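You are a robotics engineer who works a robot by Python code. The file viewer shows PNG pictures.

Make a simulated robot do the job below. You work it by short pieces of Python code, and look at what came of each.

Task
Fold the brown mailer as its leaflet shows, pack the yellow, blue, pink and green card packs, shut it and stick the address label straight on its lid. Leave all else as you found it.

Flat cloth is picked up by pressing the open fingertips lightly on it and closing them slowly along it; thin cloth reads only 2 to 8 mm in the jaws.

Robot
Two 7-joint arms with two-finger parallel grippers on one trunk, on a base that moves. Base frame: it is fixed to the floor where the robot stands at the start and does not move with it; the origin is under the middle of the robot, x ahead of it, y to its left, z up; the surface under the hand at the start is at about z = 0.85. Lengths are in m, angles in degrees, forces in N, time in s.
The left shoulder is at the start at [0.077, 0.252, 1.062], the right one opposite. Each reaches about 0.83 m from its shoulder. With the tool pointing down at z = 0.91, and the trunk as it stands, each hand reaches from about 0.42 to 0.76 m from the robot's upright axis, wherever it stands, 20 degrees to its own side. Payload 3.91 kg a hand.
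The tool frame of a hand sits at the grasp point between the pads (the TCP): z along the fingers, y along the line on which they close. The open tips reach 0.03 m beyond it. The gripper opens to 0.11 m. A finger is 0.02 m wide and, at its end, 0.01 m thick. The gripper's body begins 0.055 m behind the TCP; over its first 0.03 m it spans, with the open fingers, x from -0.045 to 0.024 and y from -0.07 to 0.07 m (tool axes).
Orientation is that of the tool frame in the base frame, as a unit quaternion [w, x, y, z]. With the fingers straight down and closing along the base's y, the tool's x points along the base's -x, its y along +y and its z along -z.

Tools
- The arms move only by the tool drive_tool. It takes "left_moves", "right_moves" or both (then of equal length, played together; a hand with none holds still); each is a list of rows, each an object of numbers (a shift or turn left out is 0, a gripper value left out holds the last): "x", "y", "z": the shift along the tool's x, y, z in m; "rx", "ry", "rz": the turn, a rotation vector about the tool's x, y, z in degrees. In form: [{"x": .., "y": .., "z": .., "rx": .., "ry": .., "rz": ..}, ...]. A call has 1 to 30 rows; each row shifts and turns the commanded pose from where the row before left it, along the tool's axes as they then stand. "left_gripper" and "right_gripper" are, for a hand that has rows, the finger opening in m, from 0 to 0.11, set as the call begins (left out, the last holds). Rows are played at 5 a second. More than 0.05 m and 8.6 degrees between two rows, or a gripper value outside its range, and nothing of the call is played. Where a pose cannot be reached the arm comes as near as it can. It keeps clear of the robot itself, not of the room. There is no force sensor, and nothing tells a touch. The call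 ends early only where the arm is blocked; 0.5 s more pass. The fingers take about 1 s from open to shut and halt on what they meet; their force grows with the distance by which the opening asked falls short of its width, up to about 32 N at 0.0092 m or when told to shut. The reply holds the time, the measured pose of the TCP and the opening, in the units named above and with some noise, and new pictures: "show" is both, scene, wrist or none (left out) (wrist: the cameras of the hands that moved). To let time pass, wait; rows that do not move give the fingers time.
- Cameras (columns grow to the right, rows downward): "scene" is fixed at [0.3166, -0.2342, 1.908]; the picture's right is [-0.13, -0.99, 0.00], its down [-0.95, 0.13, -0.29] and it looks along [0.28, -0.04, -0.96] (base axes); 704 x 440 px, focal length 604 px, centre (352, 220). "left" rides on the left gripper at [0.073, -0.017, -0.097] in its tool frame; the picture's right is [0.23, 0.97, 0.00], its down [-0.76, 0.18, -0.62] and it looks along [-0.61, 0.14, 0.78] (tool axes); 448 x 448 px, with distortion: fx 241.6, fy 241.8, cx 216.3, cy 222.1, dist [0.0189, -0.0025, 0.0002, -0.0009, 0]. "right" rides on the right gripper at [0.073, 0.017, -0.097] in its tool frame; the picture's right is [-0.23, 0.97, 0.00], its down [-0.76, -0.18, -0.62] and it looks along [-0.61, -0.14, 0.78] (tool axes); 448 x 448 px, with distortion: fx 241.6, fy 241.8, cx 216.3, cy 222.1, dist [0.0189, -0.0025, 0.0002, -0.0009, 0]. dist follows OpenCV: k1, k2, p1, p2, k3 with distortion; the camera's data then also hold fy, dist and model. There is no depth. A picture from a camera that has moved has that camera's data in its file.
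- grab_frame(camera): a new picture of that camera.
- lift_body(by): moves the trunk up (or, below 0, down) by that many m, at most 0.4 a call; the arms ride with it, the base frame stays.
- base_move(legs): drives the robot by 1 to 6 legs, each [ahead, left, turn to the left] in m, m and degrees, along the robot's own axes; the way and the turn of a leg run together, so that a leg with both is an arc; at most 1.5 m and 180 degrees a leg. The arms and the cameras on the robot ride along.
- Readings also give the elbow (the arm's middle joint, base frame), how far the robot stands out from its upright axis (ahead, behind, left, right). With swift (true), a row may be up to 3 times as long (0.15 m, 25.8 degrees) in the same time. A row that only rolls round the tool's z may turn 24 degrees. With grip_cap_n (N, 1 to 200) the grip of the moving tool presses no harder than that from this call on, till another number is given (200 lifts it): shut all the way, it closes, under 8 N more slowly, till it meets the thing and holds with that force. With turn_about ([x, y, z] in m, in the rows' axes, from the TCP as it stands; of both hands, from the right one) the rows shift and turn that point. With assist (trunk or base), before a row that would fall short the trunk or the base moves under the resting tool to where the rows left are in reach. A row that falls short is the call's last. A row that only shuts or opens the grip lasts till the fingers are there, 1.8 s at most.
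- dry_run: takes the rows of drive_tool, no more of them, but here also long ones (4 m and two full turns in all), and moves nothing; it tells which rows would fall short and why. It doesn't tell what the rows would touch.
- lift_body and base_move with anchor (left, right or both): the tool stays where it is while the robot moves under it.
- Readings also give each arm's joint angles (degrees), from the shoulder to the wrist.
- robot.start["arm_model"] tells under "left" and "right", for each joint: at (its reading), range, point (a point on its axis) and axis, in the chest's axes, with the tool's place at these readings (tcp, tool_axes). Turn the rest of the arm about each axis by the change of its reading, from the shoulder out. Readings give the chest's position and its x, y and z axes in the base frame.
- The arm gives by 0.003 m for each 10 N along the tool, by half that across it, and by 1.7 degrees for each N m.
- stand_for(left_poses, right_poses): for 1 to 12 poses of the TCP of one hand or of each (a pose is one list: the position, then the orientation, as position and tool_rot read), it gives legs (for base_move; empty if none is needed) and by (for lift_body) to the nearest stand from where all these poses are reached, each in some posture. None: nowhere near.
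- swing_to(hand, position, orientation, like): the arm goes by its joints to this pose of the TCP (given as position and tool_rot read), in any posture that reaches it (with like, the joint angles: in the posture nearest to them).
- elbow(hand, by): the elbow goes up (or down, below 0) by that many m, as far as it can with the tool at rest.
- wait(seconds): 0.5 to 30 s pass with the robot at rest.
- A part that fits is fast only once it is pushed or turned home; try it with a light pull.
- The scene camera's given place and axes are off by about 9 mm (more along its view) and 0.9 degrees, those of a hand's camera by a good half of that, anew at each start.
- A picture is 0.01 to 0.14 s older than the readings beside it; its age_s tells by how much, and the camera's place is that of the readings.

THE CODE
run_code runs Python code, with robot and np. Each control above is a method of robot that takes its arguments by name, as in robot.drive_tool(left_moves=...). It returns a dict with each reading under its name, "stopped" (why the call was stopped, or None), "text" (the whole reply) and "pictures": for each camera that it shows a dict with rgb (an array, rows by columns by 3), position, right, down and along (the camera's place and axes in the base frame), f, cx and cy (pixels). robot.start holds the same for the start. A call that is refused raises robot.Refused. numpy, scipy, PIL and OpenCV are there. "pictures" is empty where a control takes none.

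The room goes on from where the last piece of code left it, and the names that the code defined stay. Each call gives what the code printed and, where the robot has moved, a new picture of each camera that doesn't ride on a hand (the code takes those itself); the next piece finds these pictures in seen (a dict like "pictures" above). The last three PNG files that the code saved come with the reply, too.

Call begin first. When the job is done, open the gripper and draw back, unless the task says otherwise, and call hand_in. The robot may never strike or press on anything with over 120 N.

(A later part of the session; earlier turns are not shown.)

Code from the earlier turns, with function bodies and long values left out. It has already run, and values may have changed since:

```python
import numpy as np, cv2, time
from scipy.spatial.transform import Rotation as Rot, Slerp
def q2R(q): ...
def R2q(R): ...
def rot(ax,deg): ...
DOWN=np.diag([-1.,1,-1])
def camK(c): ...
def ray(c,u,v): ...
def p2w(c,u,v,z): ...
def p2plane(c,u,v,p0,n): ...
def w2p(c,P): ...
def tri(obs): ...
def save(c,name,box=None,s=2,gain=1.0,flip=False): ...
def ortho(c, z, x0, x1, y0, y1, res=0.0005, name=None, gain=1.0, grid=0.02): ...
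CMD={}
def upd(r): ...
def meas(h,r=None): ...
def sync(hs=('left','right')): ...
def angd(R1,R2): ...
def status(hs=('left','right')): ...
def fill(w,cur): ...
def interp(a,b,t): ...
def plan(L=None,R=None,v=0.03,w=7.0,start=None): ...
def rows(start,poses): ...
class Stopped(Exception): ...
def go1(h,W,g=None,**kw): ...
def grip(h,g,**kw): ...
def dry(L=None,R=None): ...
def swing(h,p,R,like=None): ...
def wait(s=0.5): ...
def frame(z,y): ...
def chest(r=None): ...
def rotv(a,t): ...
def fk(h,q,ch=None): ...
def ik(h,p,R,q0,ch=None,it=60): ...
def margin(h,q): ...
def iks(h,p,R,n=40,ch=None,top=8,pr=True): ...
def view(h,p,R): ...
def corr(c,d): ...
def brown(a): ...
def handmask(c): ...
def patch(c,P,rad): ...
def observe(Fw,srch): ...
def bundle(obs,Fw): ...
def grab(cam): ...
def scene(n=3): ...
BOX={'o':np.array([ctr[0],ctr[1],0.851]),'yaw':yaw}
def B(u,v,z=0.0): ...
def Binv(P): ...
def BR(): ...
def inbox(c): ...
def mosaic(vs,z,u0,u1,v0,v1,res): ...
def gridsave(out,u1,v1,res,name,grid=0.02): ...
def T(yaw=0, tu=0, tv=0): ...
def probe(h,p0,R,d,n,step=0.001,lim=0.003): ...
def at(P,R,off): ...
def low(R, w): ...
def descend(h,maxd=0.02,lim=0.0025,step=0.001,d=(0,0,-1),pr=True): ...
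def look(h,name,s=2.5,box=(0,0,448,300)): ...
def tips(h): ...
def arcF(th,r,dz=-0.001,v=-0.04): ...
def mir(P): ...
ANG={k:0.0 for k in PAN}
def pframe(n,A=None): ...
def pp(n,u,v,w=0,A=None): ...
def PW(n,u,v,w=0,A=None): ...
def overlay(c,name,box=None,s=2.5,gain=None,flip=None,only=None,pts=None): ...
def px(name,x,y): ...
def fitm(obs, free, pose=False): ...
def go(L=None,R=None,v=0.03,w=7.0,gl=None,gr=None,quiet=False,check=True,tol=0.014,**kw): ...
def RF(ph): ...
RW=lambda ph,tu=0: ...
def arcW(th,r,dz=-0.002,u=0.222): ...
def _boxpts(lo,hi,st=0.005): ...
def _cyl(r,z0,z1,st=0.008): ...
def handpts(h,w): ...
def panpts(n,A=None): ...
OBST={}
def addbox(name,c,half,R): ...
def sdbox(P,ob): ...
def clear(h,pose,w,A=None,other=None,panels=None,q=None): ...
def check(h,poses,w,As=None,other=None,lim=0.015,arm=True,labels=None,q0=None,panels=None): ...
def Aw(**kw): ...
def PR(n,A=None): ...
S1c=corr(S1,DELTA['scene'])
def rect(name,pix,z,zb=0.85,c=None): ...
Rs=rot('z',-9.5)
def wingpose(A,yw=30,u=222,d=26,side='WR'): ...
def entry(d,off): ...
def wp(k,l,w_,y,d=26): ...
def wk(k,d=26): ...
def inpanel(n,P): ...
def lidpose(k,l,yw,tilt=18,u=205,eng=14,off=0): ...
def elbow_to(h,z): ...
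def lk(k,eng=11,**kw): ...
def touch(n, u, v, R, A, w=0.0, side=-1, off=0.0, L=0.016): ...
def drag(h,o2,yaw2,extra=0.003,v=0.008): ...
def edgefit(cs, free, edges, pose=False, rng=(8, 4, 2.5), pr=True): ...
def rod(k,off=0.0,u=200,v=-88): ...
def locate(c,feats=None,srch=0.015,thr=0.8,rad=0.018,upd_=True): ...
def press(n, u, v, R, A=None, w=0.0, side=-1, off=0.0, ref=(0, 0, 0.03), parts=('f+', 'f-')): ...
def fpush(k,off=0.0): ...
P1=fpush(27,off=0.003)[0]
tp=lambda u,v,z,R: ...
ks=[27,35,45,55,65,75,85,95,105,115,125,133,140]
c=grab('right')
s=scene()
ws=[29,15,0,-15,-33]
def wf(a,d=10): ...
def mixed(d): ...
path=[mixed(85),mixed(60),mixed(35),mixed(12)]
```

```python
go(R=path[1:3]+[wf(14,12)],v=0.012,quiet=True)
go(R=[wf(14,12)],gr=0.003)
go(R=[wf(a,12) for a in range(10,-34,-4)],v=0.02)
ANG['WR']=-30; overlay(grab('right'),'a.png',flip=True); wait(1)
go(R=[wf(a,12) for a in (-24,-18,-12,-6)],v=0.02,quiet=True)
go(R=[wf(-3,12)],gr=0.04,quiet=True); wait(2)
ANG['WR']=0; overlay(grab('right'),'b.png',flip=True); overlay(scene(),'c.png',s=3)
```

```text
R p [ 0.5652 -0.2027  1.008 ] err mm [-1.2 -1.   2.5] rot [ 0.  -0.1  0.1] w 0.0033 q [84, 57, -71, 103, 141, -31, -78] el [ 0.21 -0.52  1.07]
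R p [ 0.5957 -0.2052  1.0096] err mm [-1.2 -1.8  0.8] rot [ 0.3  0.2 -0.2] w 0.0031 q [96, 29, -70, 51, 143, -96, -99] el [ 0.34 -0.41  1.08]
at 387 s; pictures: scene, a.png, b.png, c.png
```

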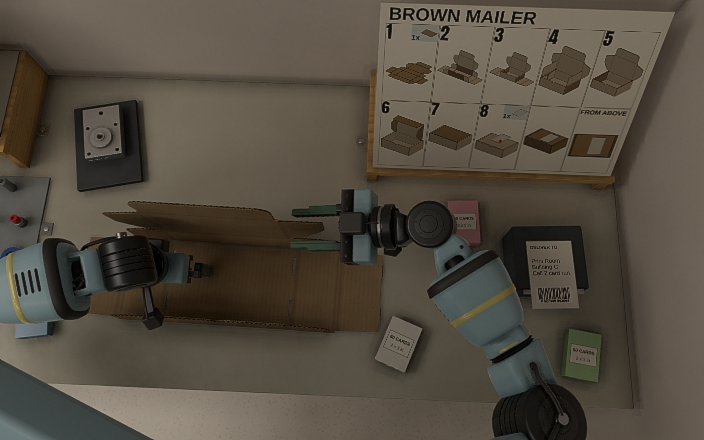

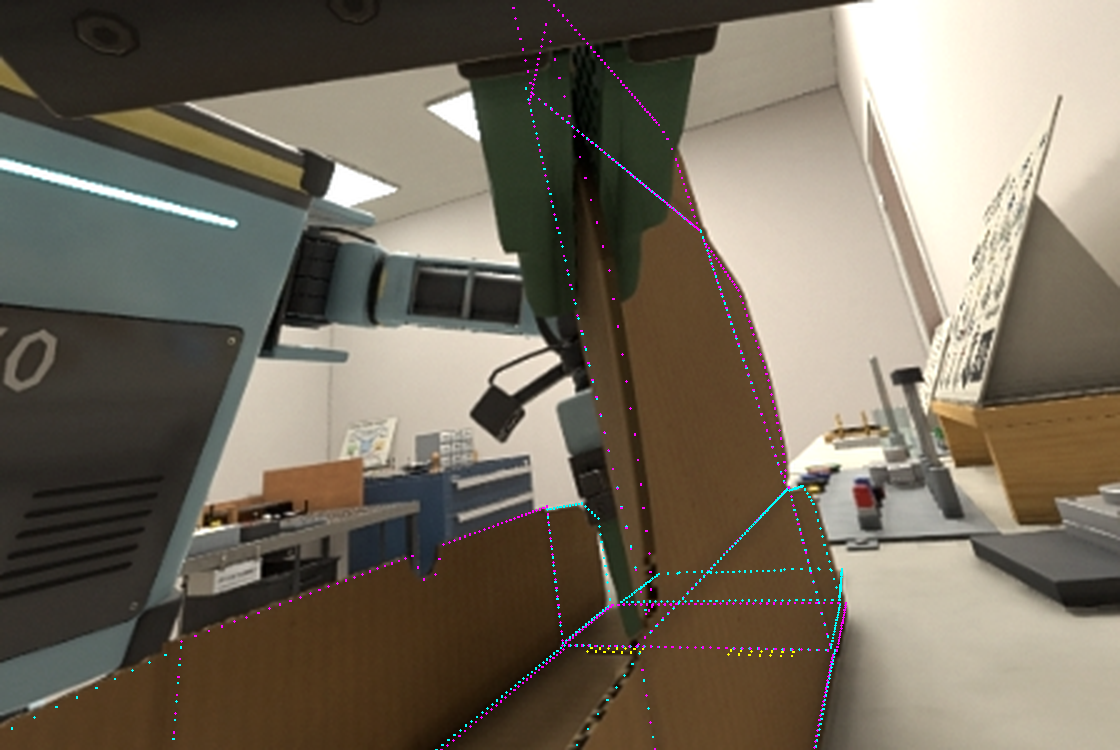

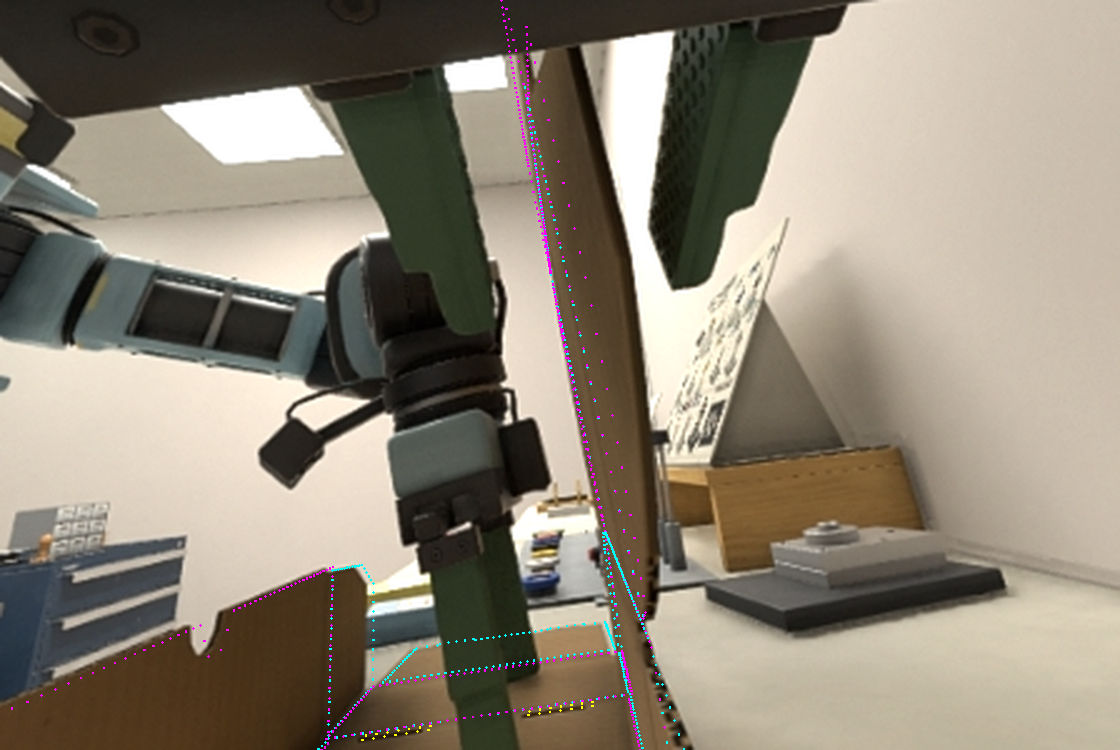

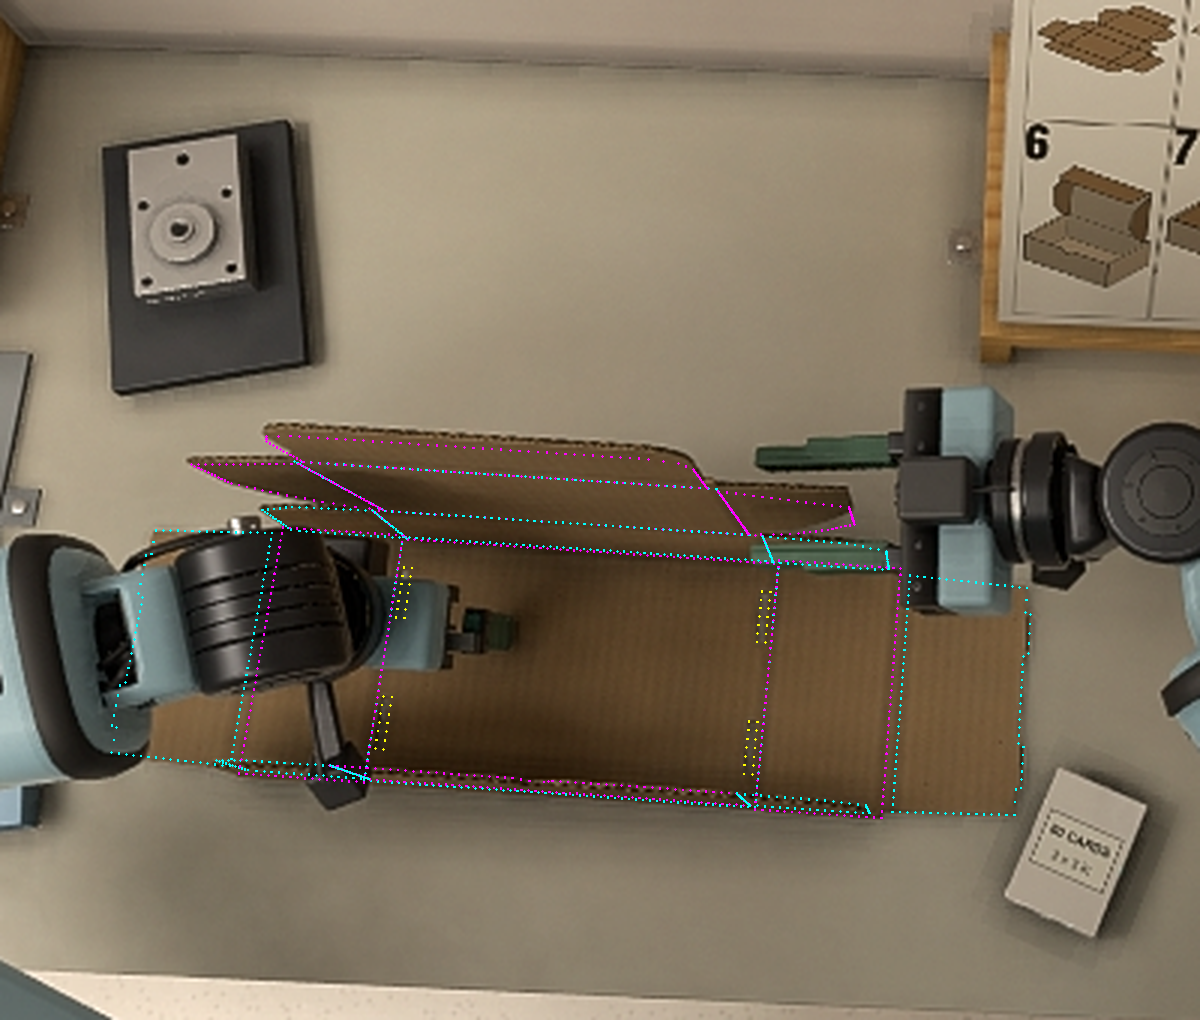

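```python
go(R=[wf(-3,90)],v=0.02,quiet=True)
ANG.update(WR=-5,K=91,lid=3.8)
def ear(n,a,off=0.0,r=50,hz=24):
    sv=1 if n[1]=='L' else -1; su=1 if n[0]=='K' else -1
    A=Aw(**{n:a})
    if su>0: yz=np.interp(a,[0,60,145],[-3,0,-28]); tl=np.interp(a,[0,145],[52,45])
    else: yz=np.interp(a,[0,60,145],[0,0,18]); tl=np.interp(a,[0,145],[42,42])
    R=BR()@rot('z',-sv*yz)@rot('x',-sv*tl)@DOWN
    return press(n,su*(74+hz),sv*(112+r),R,A,off=off),A
As_=[0,15,30,45,60,75,90,105,120,132,143]
for n in('KR','FR'):
    print(n); check('right',[ear(n,a)[0] for a in As_],0,[ear(n,a)[1] for a in As_],labels=As_,lim=0.02,other=(CMD['left'],0.11),q0=[85,50,-70,100,110,-50,40])
```

```text
KR
0 q [ 83  46 -68  80 118 -59  20] m46 f-/KR:0 f+/KR:1 f-/SR:16 f-/table:18
15 q [ 83  48 -68  83 117 -59  21] m47 f+/KR:1 f-/KR:1 f-/SR:16 f-/table:18
30 q [ 82  49 -69  87 116 -58  23] m48 f+/KR:1 f-/KR:3 f-/SR:15 f-/table:18
45 q [ 82  50 -70  90 115 -57  25] m49 f+/KR:1 f-/KR:4 f-/SR:15 f-/table:18
60 q [ 83  50 -71  93 113 -56  27] m51 f+/KR:1 f-/KR:5 f-/SR:15 f-/table:17 body/WR:20
75 q [ 83  52 -73  99 108 -50  37] m45 f+/KR:1 f-/KR:6 f-/SR:15 f-/table:17
90 q [ 84  52 -75 103 100 -45  48] m40 f+/KR:1 f-/KR:6 f-/SR:15 f-/table:17 body/WR:18 f-/base:18
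105 q [ 86  51 -78 107  91 -41  61] m37 f+/KR:0 f-/KR:7 f-/base:15 f-/SR:15 f-/table:17 body/WR:19
120 q [ 87  50 -80 109  82 -40  74] m34 f+/KR:1 f-/KR:7 f-/base:15 f-/table:18 f-/SR:18 body/WR:19
132 q [ 87  49 -81 110  74 -40  84] m33 f+/KR:0 f-/KR:6 f-/base:15 body/WR:18 f-/table:18
143 q [ 87  47 -81 111  68 -41  93] m33 f+/KR:0 f-/KR:6 body/WR:15 f-/base:16 f-/table:18
FR
0 q [ 82  66 -76 122  99 -50  46] m22 f+/FR:0 f-/FR:1 f-/SR:16 f-/table:19
15 q [ 82  65 -76 119 100 -51  44] m24 f+/FR:0 f-/FR:2 f-/SR:17 f-/table:19
30 q [ 83  63 -76 117 101 -52  43] m27 f+/FR:0 f-/FR:4 f-/SR:17 f-/table:19
45 q [ 84  61 -76 114 101 -52  43] m29 f+/FR:0 f-/FR:5 f-/SR:17 f-/table:20
60 q [ 84  58 -76 112 101 -53  43] m32 f+/FR:1 f-/FR:6 f-/SR:18 f-/table:20
75 q [ 85  55 -76 108 103 -56  40] m35 f+/FR:1 f-/FR:7 f-/SR:18
90 q [ 86  52 -76 106 104 -58  38] m38 f+/FR:1 f-/FR:7 f-/SR:18
105 q [ 87  49 -76 104 104 -60  36] m40 f+/FR:1 f-/FR:7 f-/SR:18 f-/base:18
120 q [ 87  46 -76 102 105 -61  34] m42 f+/FR:1 f-/FR:7 f-/base:18
132 q [ 87  45 -76 101 105 -63  32] m42 f+/FR:1 f-/FR:6 f-/base:18
143 q [ 88  43 -76 101 106 -64  31] m43 f+/FR:1 f-/FR:6 f-/base:18 wrist/WR:18 f-/table:20
at 388 s; pictures: scene
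```

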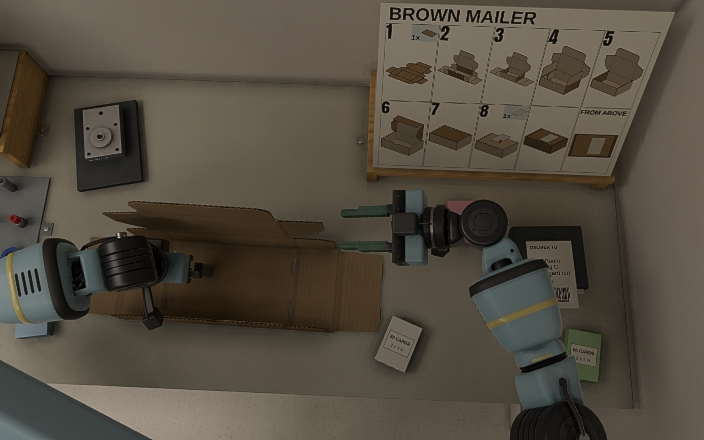

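```python
P1=ear('KR',0,off=0.006)[0]; P0=(P1[0]+BR()@np.array([0.004,-0.06,0.04]),P1[1])
go(R=[(P0[0]+[0,0,0.04],P0[1]),P0],gr=0.0,quiet=True)
go(R=[P1],v=0.015)
overlay(grab('right'),'a.png',flip=True)
go(R=[ear('KR',a)[0] for a in [0,10,20,30,40,50,60,70,80,90,100,110,120,128,136,143]],v=0.02)
ANG['KR']=143; overlay(grab('right'),'b.png',flip=True)
go(R=[ear('KR',a)[0] for a in [130,115,100,85,70]],v=0.02,quiet=True)
go(R=[(CMD['right'][0]+BR()@np.array([0,-0.07,0.05]),None)],quiet=True); wait(2)
ANG['KR']=90; overlay(scene(),'c.png',s=4,box=(140,160,440,400))
```

```text
R p [ 0.5969 -0.2518  0.8983] err mm [ 1.9 -2.3  4.2] rot [-0.  -0.2 -0. ] w 0.0002 q [97, 47, -90, 78, 134, -52, 12] el [ 0.28 -0.48  1.09]
R p [ 0.5474 -0.1532  0.8991] err mm [-0.1 -2.5  3.3] rot [-0.1  0.  -0.1] w 0.0002 q [115, 45, -115, 111, 68, -23, 107] el [ 0.29 -0.48  1.16]
at 402 s; pictures: scene, a.png, b.png, c.png
```

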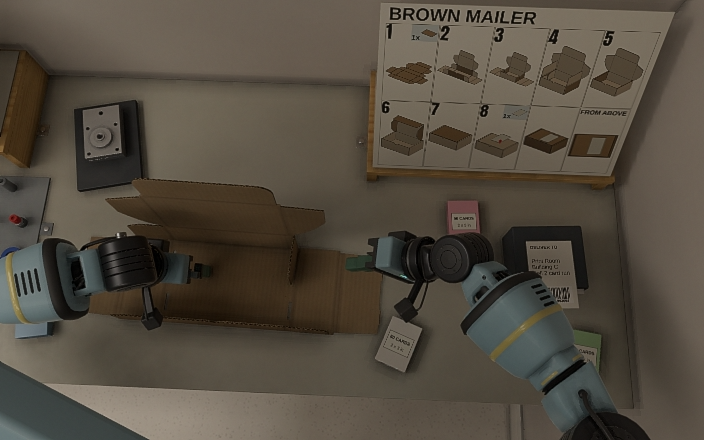

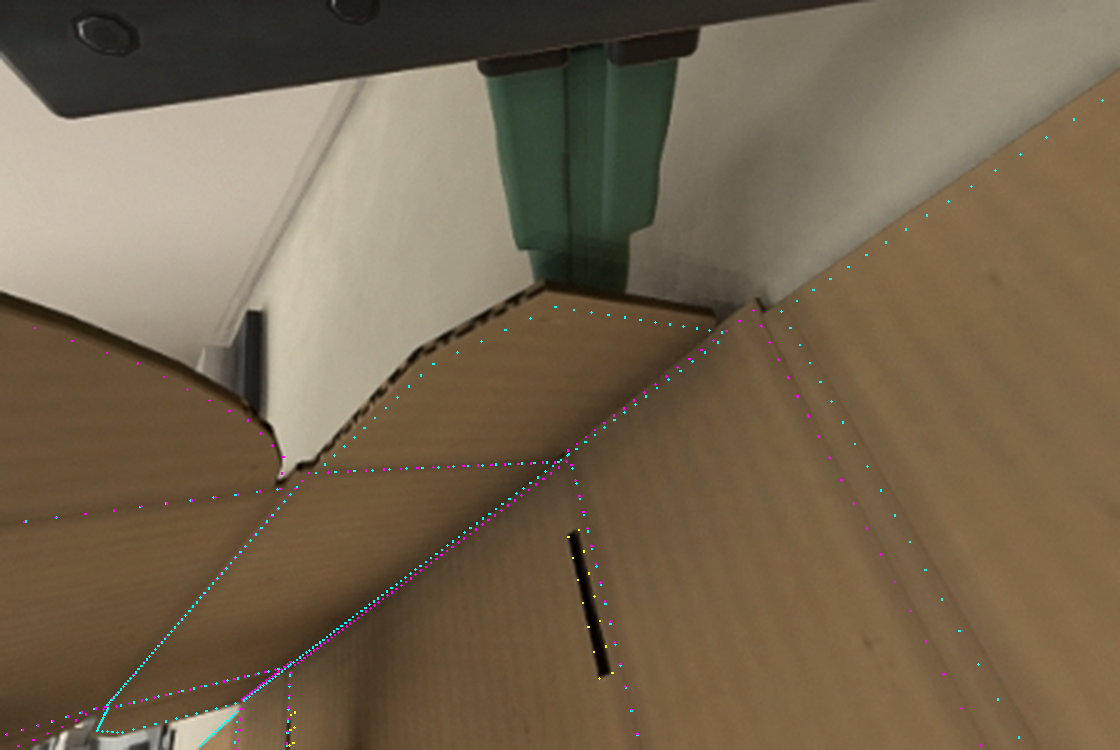

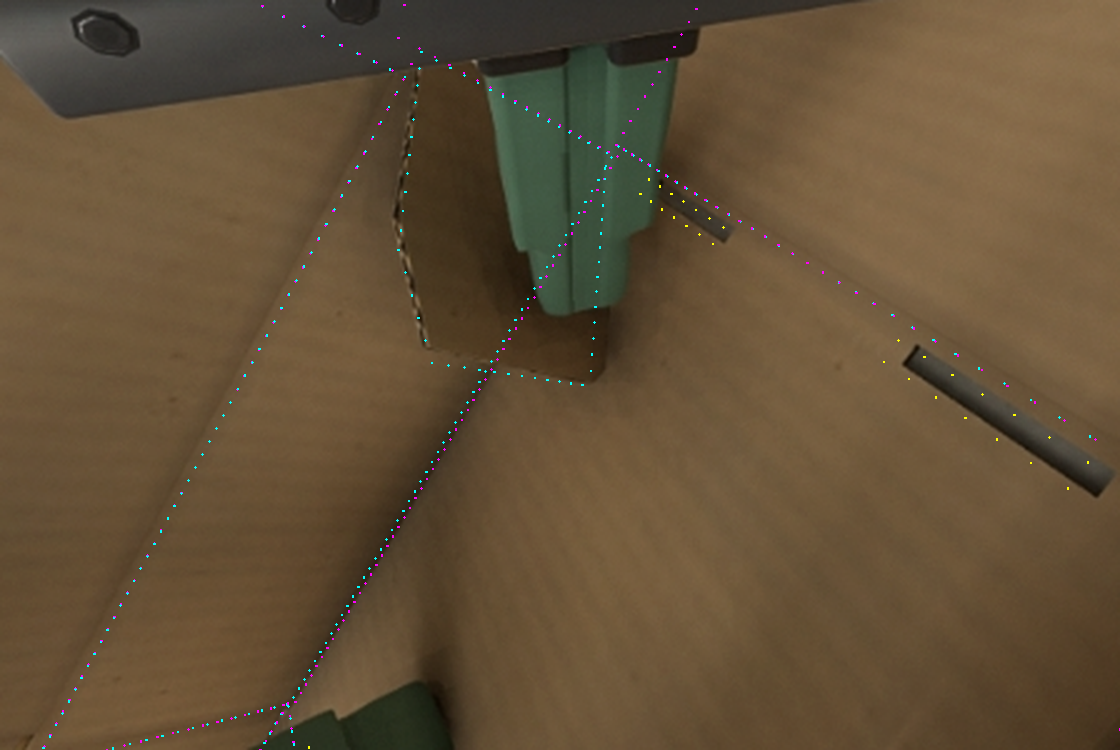

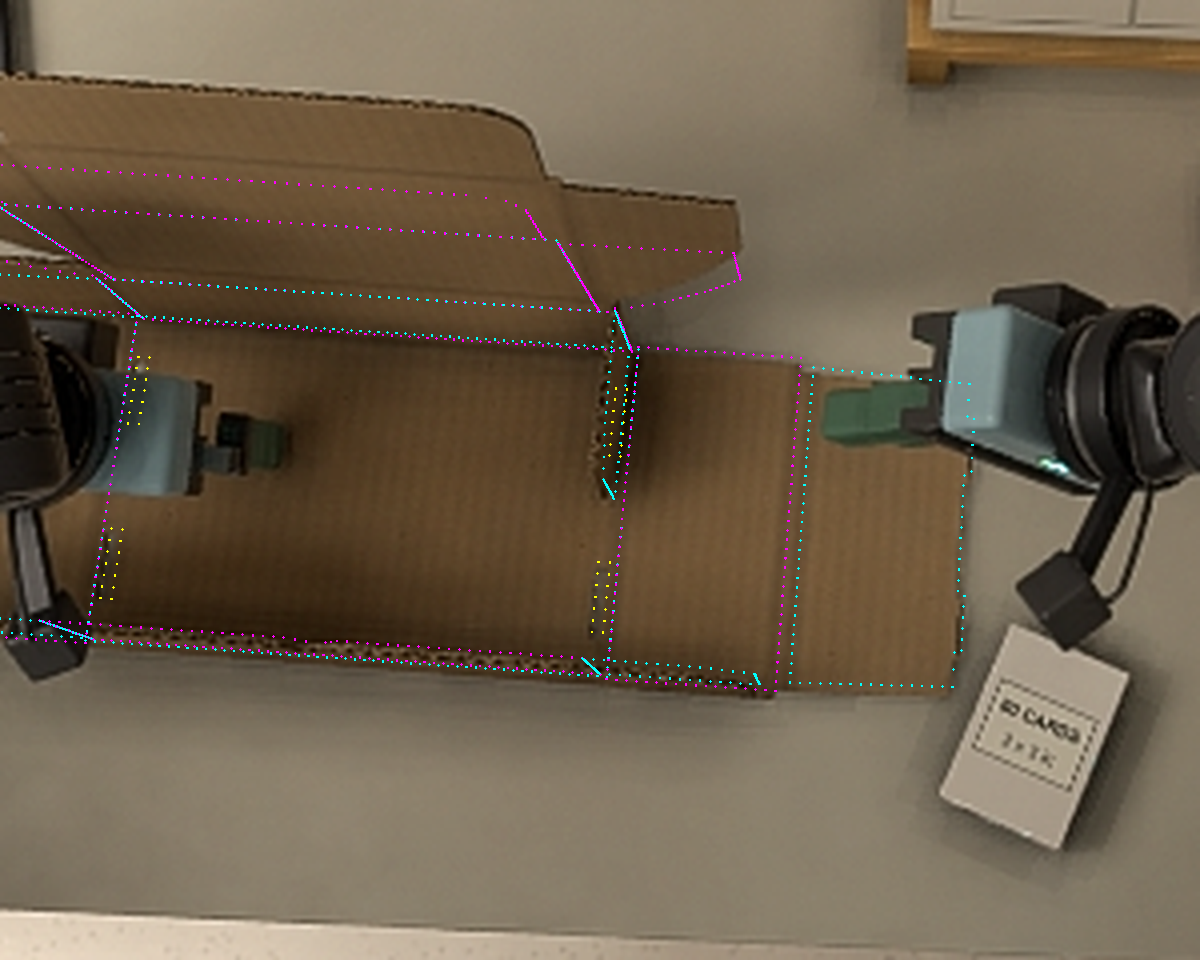

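```python
def trim(h,n=4):
    p,R=CMD[h]; E=[];Q=[]
    for i in range(n):
        go1(h,[(p+[0,0,0.004*((i+1)%2)],R)],quiet=True); m=meas(h); E.append(m[0]-CMD[h][0]); Q.append(Rot.from_matrix(m[1]@R.T).as_rotvec())
    e=np.mean(E,0); q=np.mean(Q,0); print('trim',h,np.round(e*1000,1),np.round(np.degrees(q),2))
    CMD[h]=(CMD[h][0]+e,Rot.from_rotvec(q).as_matrix()@R)
trim('right')
ANG.update(KR=93,K=86,lid=3)
s=scene(); locate(s,thr=0.88,upd_=False)
BOX['o']=B(-0.0012,0,0)
P1=ear('FR',0,off=0.007)[0]; P0=(P1[0]+BR()@np.array([-0.004,-0.04,0.05]),P1[1])
go(R=[(P0[0]+[0.03,0,0.04],P0[1]),P0],quiet=True)
go(R=[P1],v=0.015)
go(R=[ear('FR',a)[0] for a in [0,10,20,30,40,50,60,70,80,90,100,110,120,128,136,143]],v=0.02)
ANG['FR']=143; overlay(grab('right'),'b.png',flip=True)
go(R=[ear('FR',a)[0] for a in [130,115,100,85,70]],v=0.02,quiet=True)
go(R=[(CMD['right'][0]+BR()@np.array([0.02,-0.08,0.06]),None)],quiet=True); wait(2)
ANG['FR']=92; overlay(scene(),'c.png',s=4,box=(140,160,440,400))
```

```text
trim right [ 0.4 -1.2  1.6] [ 0.09 -0.19  0.08]
n 2 / 2 shift mm [-1.2  0.3] turn -0.71 res [0.2 0.2]
R p [ 0.4132 -0.2104  0.8976] err mm [-0.9 -0.2  0.5] rot [ 0.2  0.1 -0.1] w 0.0002 q [108, 67, -107, 124, 106, -38, 44] el [ 0.18 -0.54  1.14]
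R p [ 0.4943 -0.1411  0.8999] err mm [ 0.3 -0.1  1.3] rot [-0.1 -0.1 -0.1] w 0.0002 q [105, 44, -99, 101, 118, -52, 26] el [ 0.3  -0.47  1.12]
at 416 s; pictures: scene, b.png, c.png
```

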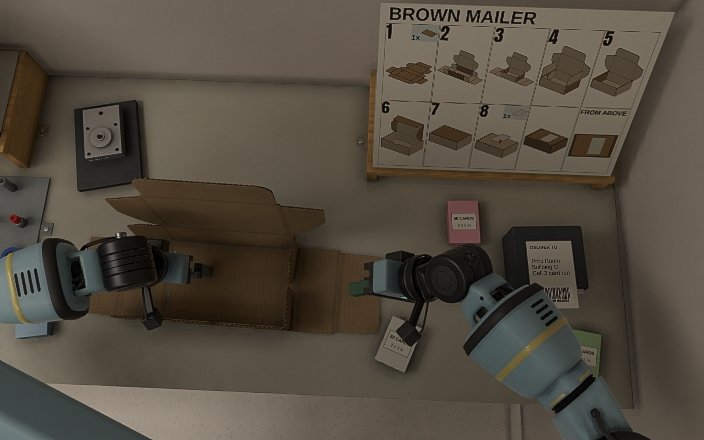

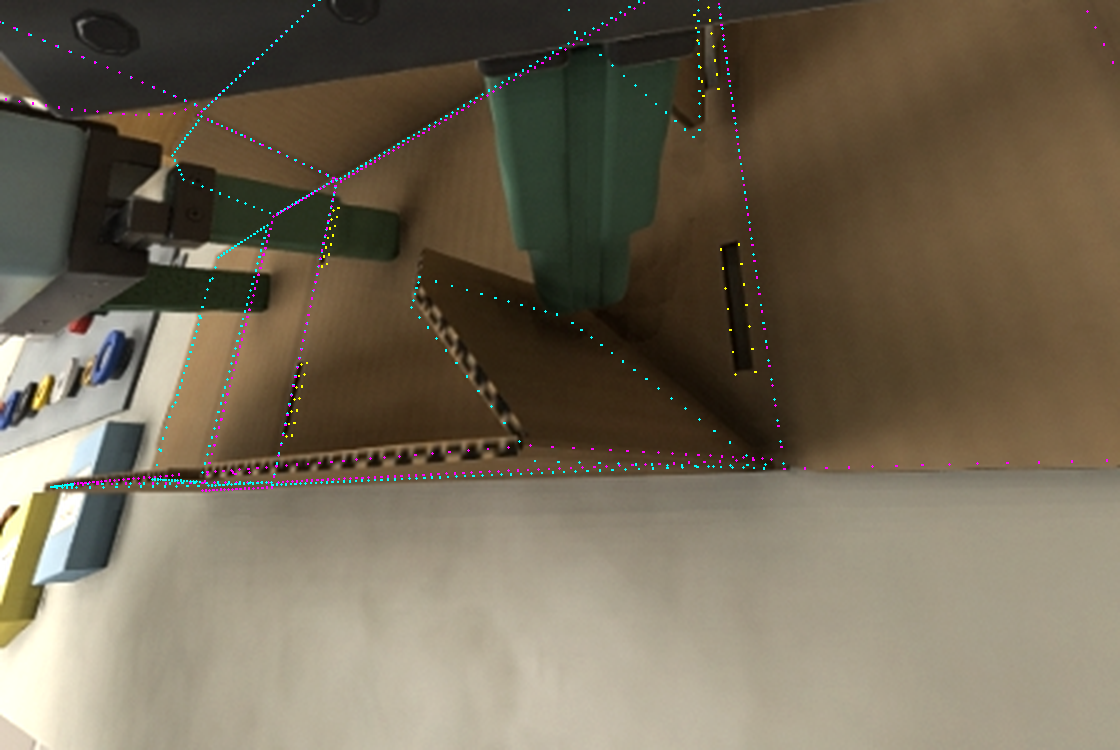

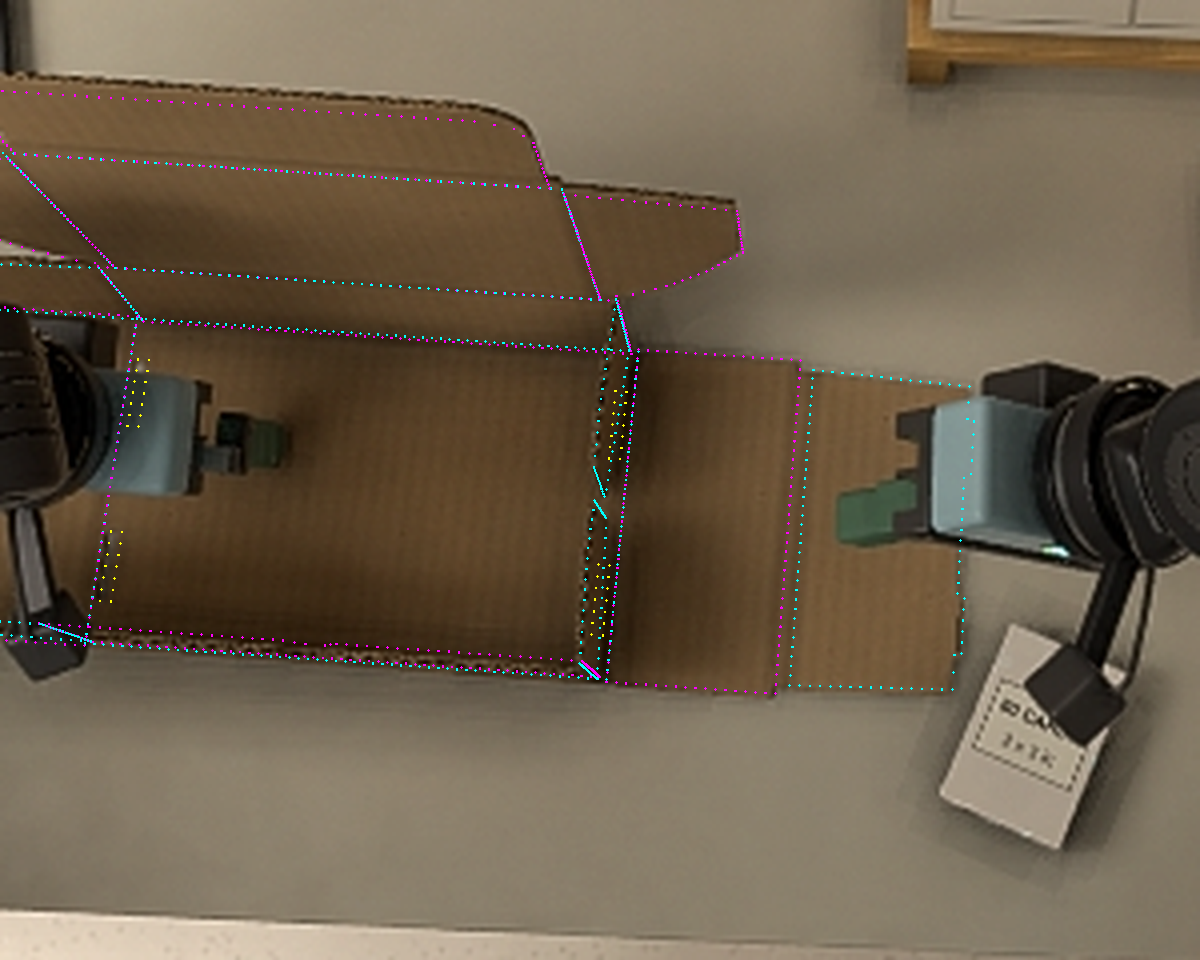

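```python
ANG.update(K=85.5,lid=2.5,F=87.5)
go(L=[(CMD['left'][0]+[0,0,0.10],None),(B(-0.02,0.27,0.16),T(0,5,-25))],gl=0.11,quiet=True)
grip('left',0.0,quiet=True); trim('left')
s=scene(); locate(s,thr=0.85)
RH=T(0,8,0)
go(R=[(B(-0.01,-0.16,0.15),T(0,8,15)),tp(0.005,-0.035,0.10,RH)],gr=0.085,quiet=True)
go(R=[tp(0.005,-0.035,0.01,RH)],quiet=True); go(R=[tp(0.005,-0.035,-0.004,RH)],v=0.005); tips('right')
for n in('KL','FL'):
    print(n); check('left',[ear(n,a)[0] for a in As_],0,[ear(n,a)[1] for a in As_],labels=As_,lim=0.017,other=(CMD['right'],0.085))
overlay(scene(),'a.png',s=3)
```

```text
trim left [ 0.  -1.4  0.5] [0.17 0.17 0.12]
n 5 / 5 shift mm [-1.4  0.7] turn -0.17 res [0.6 0.3 0.6 0.4 0.5]
R p [ 0.5339 -0.0829  0.884 ] err mm [0.1 0.3 8.3] rot [-0.1 -0.2 -0.3] w 0.085 q [119, 16, -112, 98, 84, -68, 86] el [ 0.39 -0.34  1.18]
right tips (box mm) [array([5.3, 7.8, 4.2]), array([  4.9, -77.2,   4.4])]
KL
0 q [ 84  40 -67  72 118 -65  15] m46 arm/pegs:-29 wrist/pegs:-19 f-/KL:0 f+/KL:1 f+/SL:15 f+/table:17
15 q [ 84  43 -67  76 117 -65  17] m46 arm/pegs:-20 wrist/pegs:-17 f-/KL:1 f+/KL:2 f+/SL:16
30 q [ 84  44 -68  80 116 -64  18] m47 arm/pegs:-15 wrist/pegs:-14 f-/KL:1 f+/KL:4 f+/SL:17
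45 q [ 84  46 -68  84 115 -63  20] m48 arm/pegs:-10 wrist/pegs:-7 f-/KL:1 f+/KL:5
60 q [ 84  46 -69  87 114 -62  23] m50 arm/pegs:-5 wrist/pegs:-2 f-/KL:0 f+/KL:6
75 q [ 83  48 -71  94 110 -56  32] m50 f-/KL:0 f+/KL:6 wrist/pegs:8 arm/pegs:9
90 q [ 84  49 -73  99 104 -50  42] m45 f-/KL:0 f+/KL:6
105 q [ 85  49 -75 103  96 -46  53] m41 f-/KL:0 f+/KL:6
120 q [ 87  48 -78 105  88 -43  65] m38 f-/KL:1 f+/KL:6
132 q [ 87  47 -79 107  81 -42  75] m37 f-/KL:1 f+/KL:6
143 q [ 88  45 -79 107  75 -42  84] m36 f-/KL:1 f+/KL:6
FL
0 q [ 80  63 -73 118 102 -55  39] m26 f-/FL:0 f+/FL:1 f+/SL:16
15 q [ 81  62 -72 115 103 -56  38] m28 f-/FL:0 f+/FL:2 f+/SL:17
30 q [ 81  60 -72 112 104 -57  37] m31 f-/FL:1 f+/FL:4
45 q [ 82  58 -72 110 104 -58  37] m34 f-/FL:1 f+/FL:5
60 q [ 83  55 -72 108 103 -58  38] m36 f-/FL:1 f+/FL:6
75 q [ 84  52 -72 104 104 -61  35] m39 f-/FL:0 f+/FL:7
90 q [ 85  49 -72 102 105 -63  33] m42 f-/FL:0 f+/FL:7
105 q [ 86  46 -73 100 105 -65  31] m44 f-/FL:1 f+/FL:7
120 q [ 86  44 -73  98 106 -66  29] m45 f-/FL:1 f+/FL:7
132 q [ 87  42 -73  98 106 -67  28] m46 f-/FL:1 f+/FL:6
143 q [ 87  41 -74  97 106 -68  27] m46 f-/FL:1 f+/FL:6
at 427 s; pictures: scene, a.png
```

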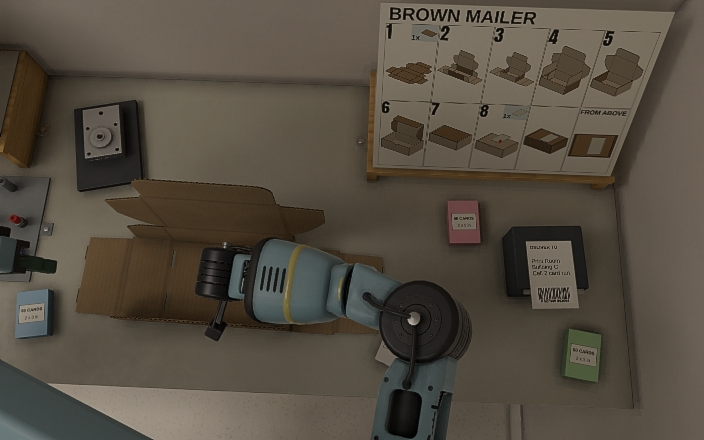

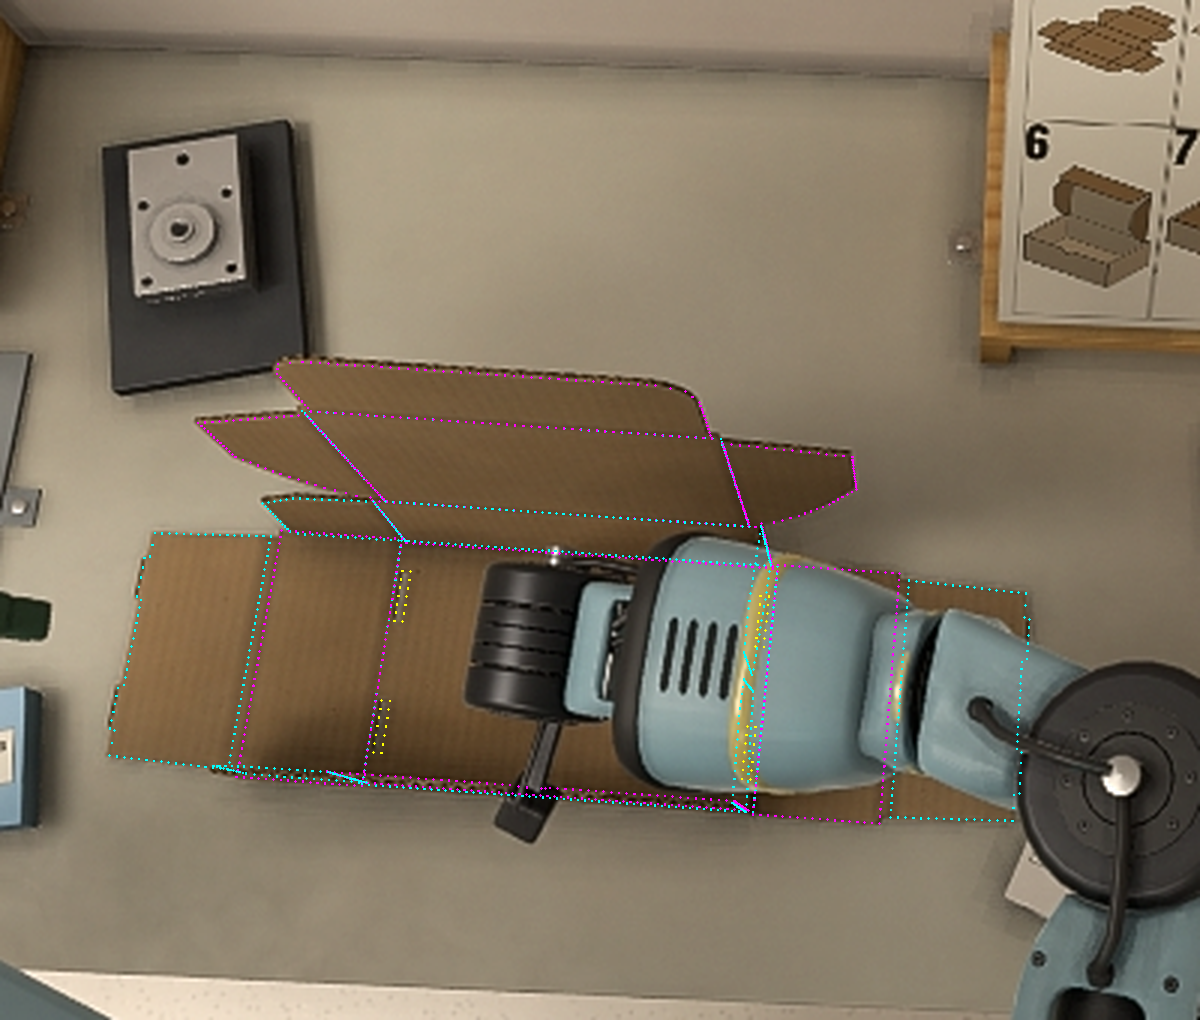

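```python
go(L=[(B(-0.02,0.32,0.20),T(15,10,0))],gl=0.11,quiet=True); wait()
ca=grab('left'); overlay(ca,'a.png',flip=True,only=[])
go(L=[(B(-0.02,0.25,0.17),T(30,20,0))],quiet=True); wait()
cb=grab('left'); overlay(cb,'b.png',flip=True,only=[])
print(p2w(S1c,12,187,0.855),p2w(S1c,22,222,0.855),p2w(S1c,12,258,0.86))
```

```text
[0.7748 0.3443 0.855 ] [0.7033 0.3236 0.855 ] [0.6353 0.3368 0.86  ]
at 431 s; pictures: scene, a.png, b.png
```

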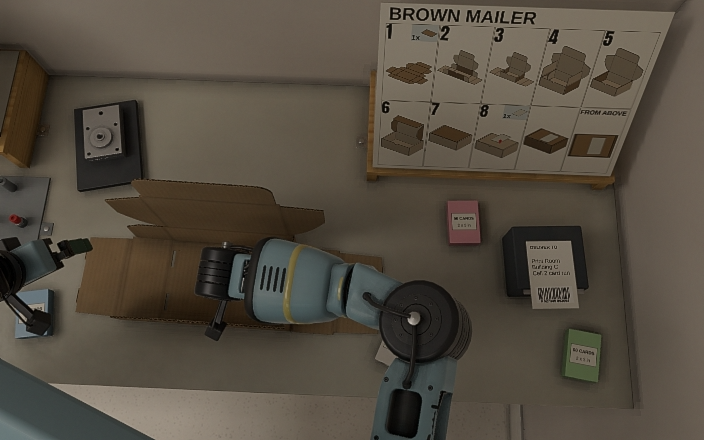

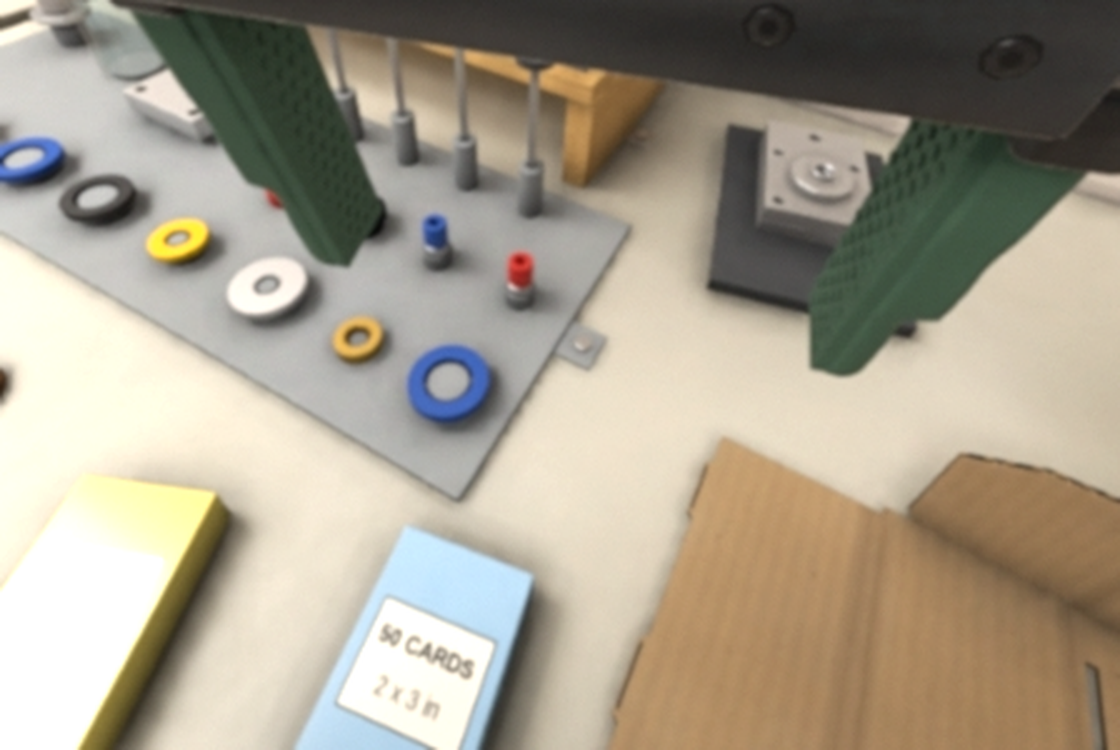

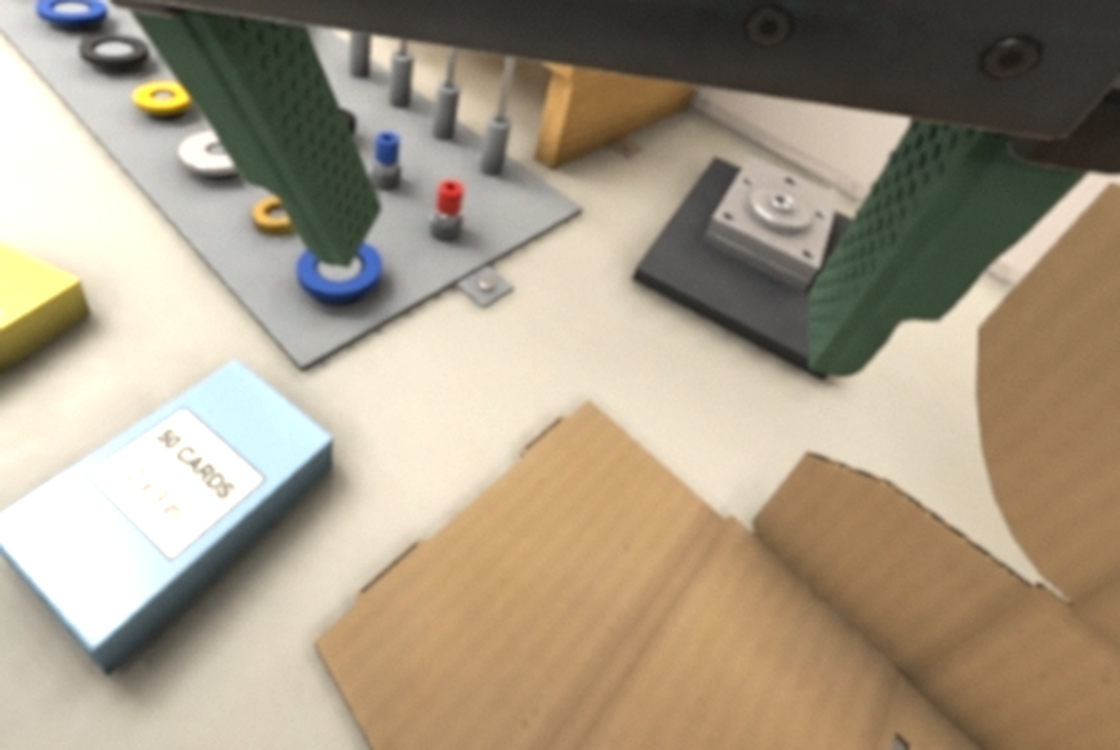

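```python
print(tri([px('a.png',531,165),px('b.png',497,120)]),tri([px('a.png',520,258),px('b.png',450,185)]),tri([px('a.png',466,140),px('b.png',447,86)]))
print('blue',[tri([px('a.png',*a),px('b.png',*b)]) for a,b in (((410,528),(234,360)),((533,576),(332,437)))])
del OBST['pegs']
addbox('rods',np.array([0.772,0.325,0.93])+Rs@np.array([0.0,0.12,0]),(0.018,0.13,0.08),Rs)
addbox('pegplate',np.array([0.70,0.29,0.87])+Rs@np.array([0.0,0.22,0]),(0.105,0.215,0.02),Rs)
P1=ear('KL',0,off=0.007)[0]; P0=(P1[0]+BR()@np.array([0.0,0.035,0.06]),P1[1]); Pm=(P0[0]+BR()@np.array([-0.06,0.03,0.03]),P0[1])
check('left',[Pm,P0,P1]+[ear('KL',a)[0] for a in As_[:4]],0,[None]*3+[ear('KL',a)[1] for a in As_[:4]],lim=0.04,other=(CMD['right'],0.085))
```

```text
(array([0.7681, 0.3424, 0.899 ]), [0.00015286769199541464, 0.00015286769199559448]) (array([0.7005, 0.3237, 0.8911]), [8.825253668485805e-05, 8.825253668476571e-05]) (array([0.7735, 0.3884, 0.901 ]), [0.0001340256799455273, 0.00013402567994562708])
blue [(array([0.566 , 0.3183, 0.8753]), [4.876971595348609e-05, 4.876971595338785e-05]), (array([0.5668, 0.2666, 0.8721]), [0.0005064054948133471, 0.0005064054948130534])]
0 q [ 88  57 -64  88 123 -70  22] m40 
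1 q [ 90  44 -66  72 121 -71  17] m43 wrist/rods:26 f+/KL:29 f-/KL:32 body/rods:39
2 q [ 86  39 -68  70 119 -66  14] m45 f-/KL:7 f+/KL:8 wrist/rods:10 f+/table:16 f+/SL:18 f-/table:24 f-/SL:24 body/IL:28 body/WL:28
3 q [ 85  41 -68  72 118 -65  15] m45 f-/KL:0 f+/KL:1 f+/SL:15 wrist/rods:16 f+/table:17 f-/SL:22 f-/table:24 f+/TL:26 f+/IL:27
4 q [ 85  43 -68  76 118 -64  17] m46 f-/KL:1 f+/KL:2 f+/SL:16 f+/table:18 f-/SL:23 f+/TL:24 f-/table:25 wrist/rods:27 f+/IL:27
5 q [ 84  45 -69  80 117 -63  18] m46 f-/KL:1 f+/KL:4 f+/SL:17 f+/table:19 f-/SL:24 body/WL:25 f+/TL:26 f-/table:26 f+/IL:29
6 q [ 84  46 -69  84 116 -63  20] m47 f-/KL:1 f+/KL:5 f+/SL:18 f+/table:20 body/WL:22 f-/SL:25 f-/table:27 f+/TL:30 f+/IL:31
at 431 s; pictures: none, as the robot has not moved
```

```python
def ear(n,a,off=0.0,r=50,hz=24):
    sv=1 if n[1]=='L' else -1; su=1 if n[0]=='K' else -1
    A=Aw(**{n:a})
    if su>0: yz=np.interp(a,[0,60,145],[-14,-6,-28]); tl=np.interp(a,[0,145],[50,45])
    else: yz=np.interp(a,[0,60,145],[0,0,18]); tl=np.interp(a,[0,145],[42,42])
    R=BR()@rot('z',-sv*yz)@rot('x',-sv*tl)@DOWN
    return press(n,su*(74+hz),sv*(112+r),R,A,off=off),A
P1=ear('KL',0,off=0.007)[0]; P0=(P1[0]+BR()@np.array([-0.004,0.04,0.05]),P1[1]); Pm=(P0[0]+BR()@np.array([-0.06,0.03,0.04]),P0[1])
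check('left',[Pm,P0,interp(P0,P1,.5),P1]+[ear('KL',a)[0] for a in As_[:4]],0,[None]*4+[ear('KL',a)[1] for a in As_[:4]],lim=0.03,other=(CMD['right'],0.085))
go(L=[Pm,P0],gl=0.0,quiet=True)
go(L=[P1],v=0.012)
go(L=[ear('KL',a)[0] for a in [0,10,20,30,40,50,60,70,80,90,100,110,120,128,136,143]],v=0.02)
ANG['KL']=143; overlay(grab('left'),'b.png',flip=True)
go(L=[ear('KL',a)[0] for a in [130,115,100,85,70]],v=0.02,quiet=True)
go(L=[(CMD['left'][0]+BR()@np.array([-0.02,0.08,0.07]),None)],quiet=True); wait(2)
ANG['KL']=92; overlay(scene(),'c.png',s=4,box=(40,160,340,400))
```

```text
0 q [ 87  62 -65  97 117 -60  34] m46 
1 q [ 88  49 -67  82 115 -60  30] m49 f+/KL:25 f-/KL:26
2 q [ 86  46 -68  81 113 -57  30] m50 f-/KL:9 f+/KL:9
3 q [ 85  44 -69  80 112 -55  29] m52 f-/KL:6 f+/KL:7 f+/table:16 f+/SL:20 body/WL:22 f-/table:23 f-/SL:26 f+/TL:29 f+/IL:29
4 q [ 84  45 -69  82 111 -54  30] m52 f-/KL:0 f+/KL:1 f+/SL:16 f+/table:17 body/WL:23 f-/SL:23 f-/table:24 f+/TL:27 f+/IL:28
5 q [ 84  47 -69  85 111 -54  30] m52 f-/KL:0 f+/KL:2 f+/SL:16 f+/table:18 f-/SL:23 f+/TL:24 f-/table:25 body/WL:26 f+/IL:28
6 q [ 84  48 -70  88 111 -55  30] m52 f-/KL:0 f+/KL:3 f+/SL:17 f+/table:19 f-/SL:24 body/WL:25 f+/TL:25 f-/table:26 f+/IL:29
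7 q [ 84  49 -70  90 111 -56  30] m53 f-/KL:0 f+/KL:4 f+/SL:18 f+/table:20 body/WL:24 f-/SL:25 f-/table:27 f+/TL:30
L p [0.6679 0.1149 0.8932] err mm [-1.7  1.7  0.7] rot [ 0.2 -0.3 -0.1] w 0.0 q [84, 44, -67, 80, 110, -55, 30] el [0.42 0.44 1.04]
L p [0.585  0.0457 0.8996] err mm [-1.   4.3  0.1] rot [ 0.3 -0.4  0.2] w 0.0 q [86, 46, -77, 108, 73, -44, 84] el [0.41 0.45 1.05]
at 443 s; pictures: scene, b.png, c.png
```

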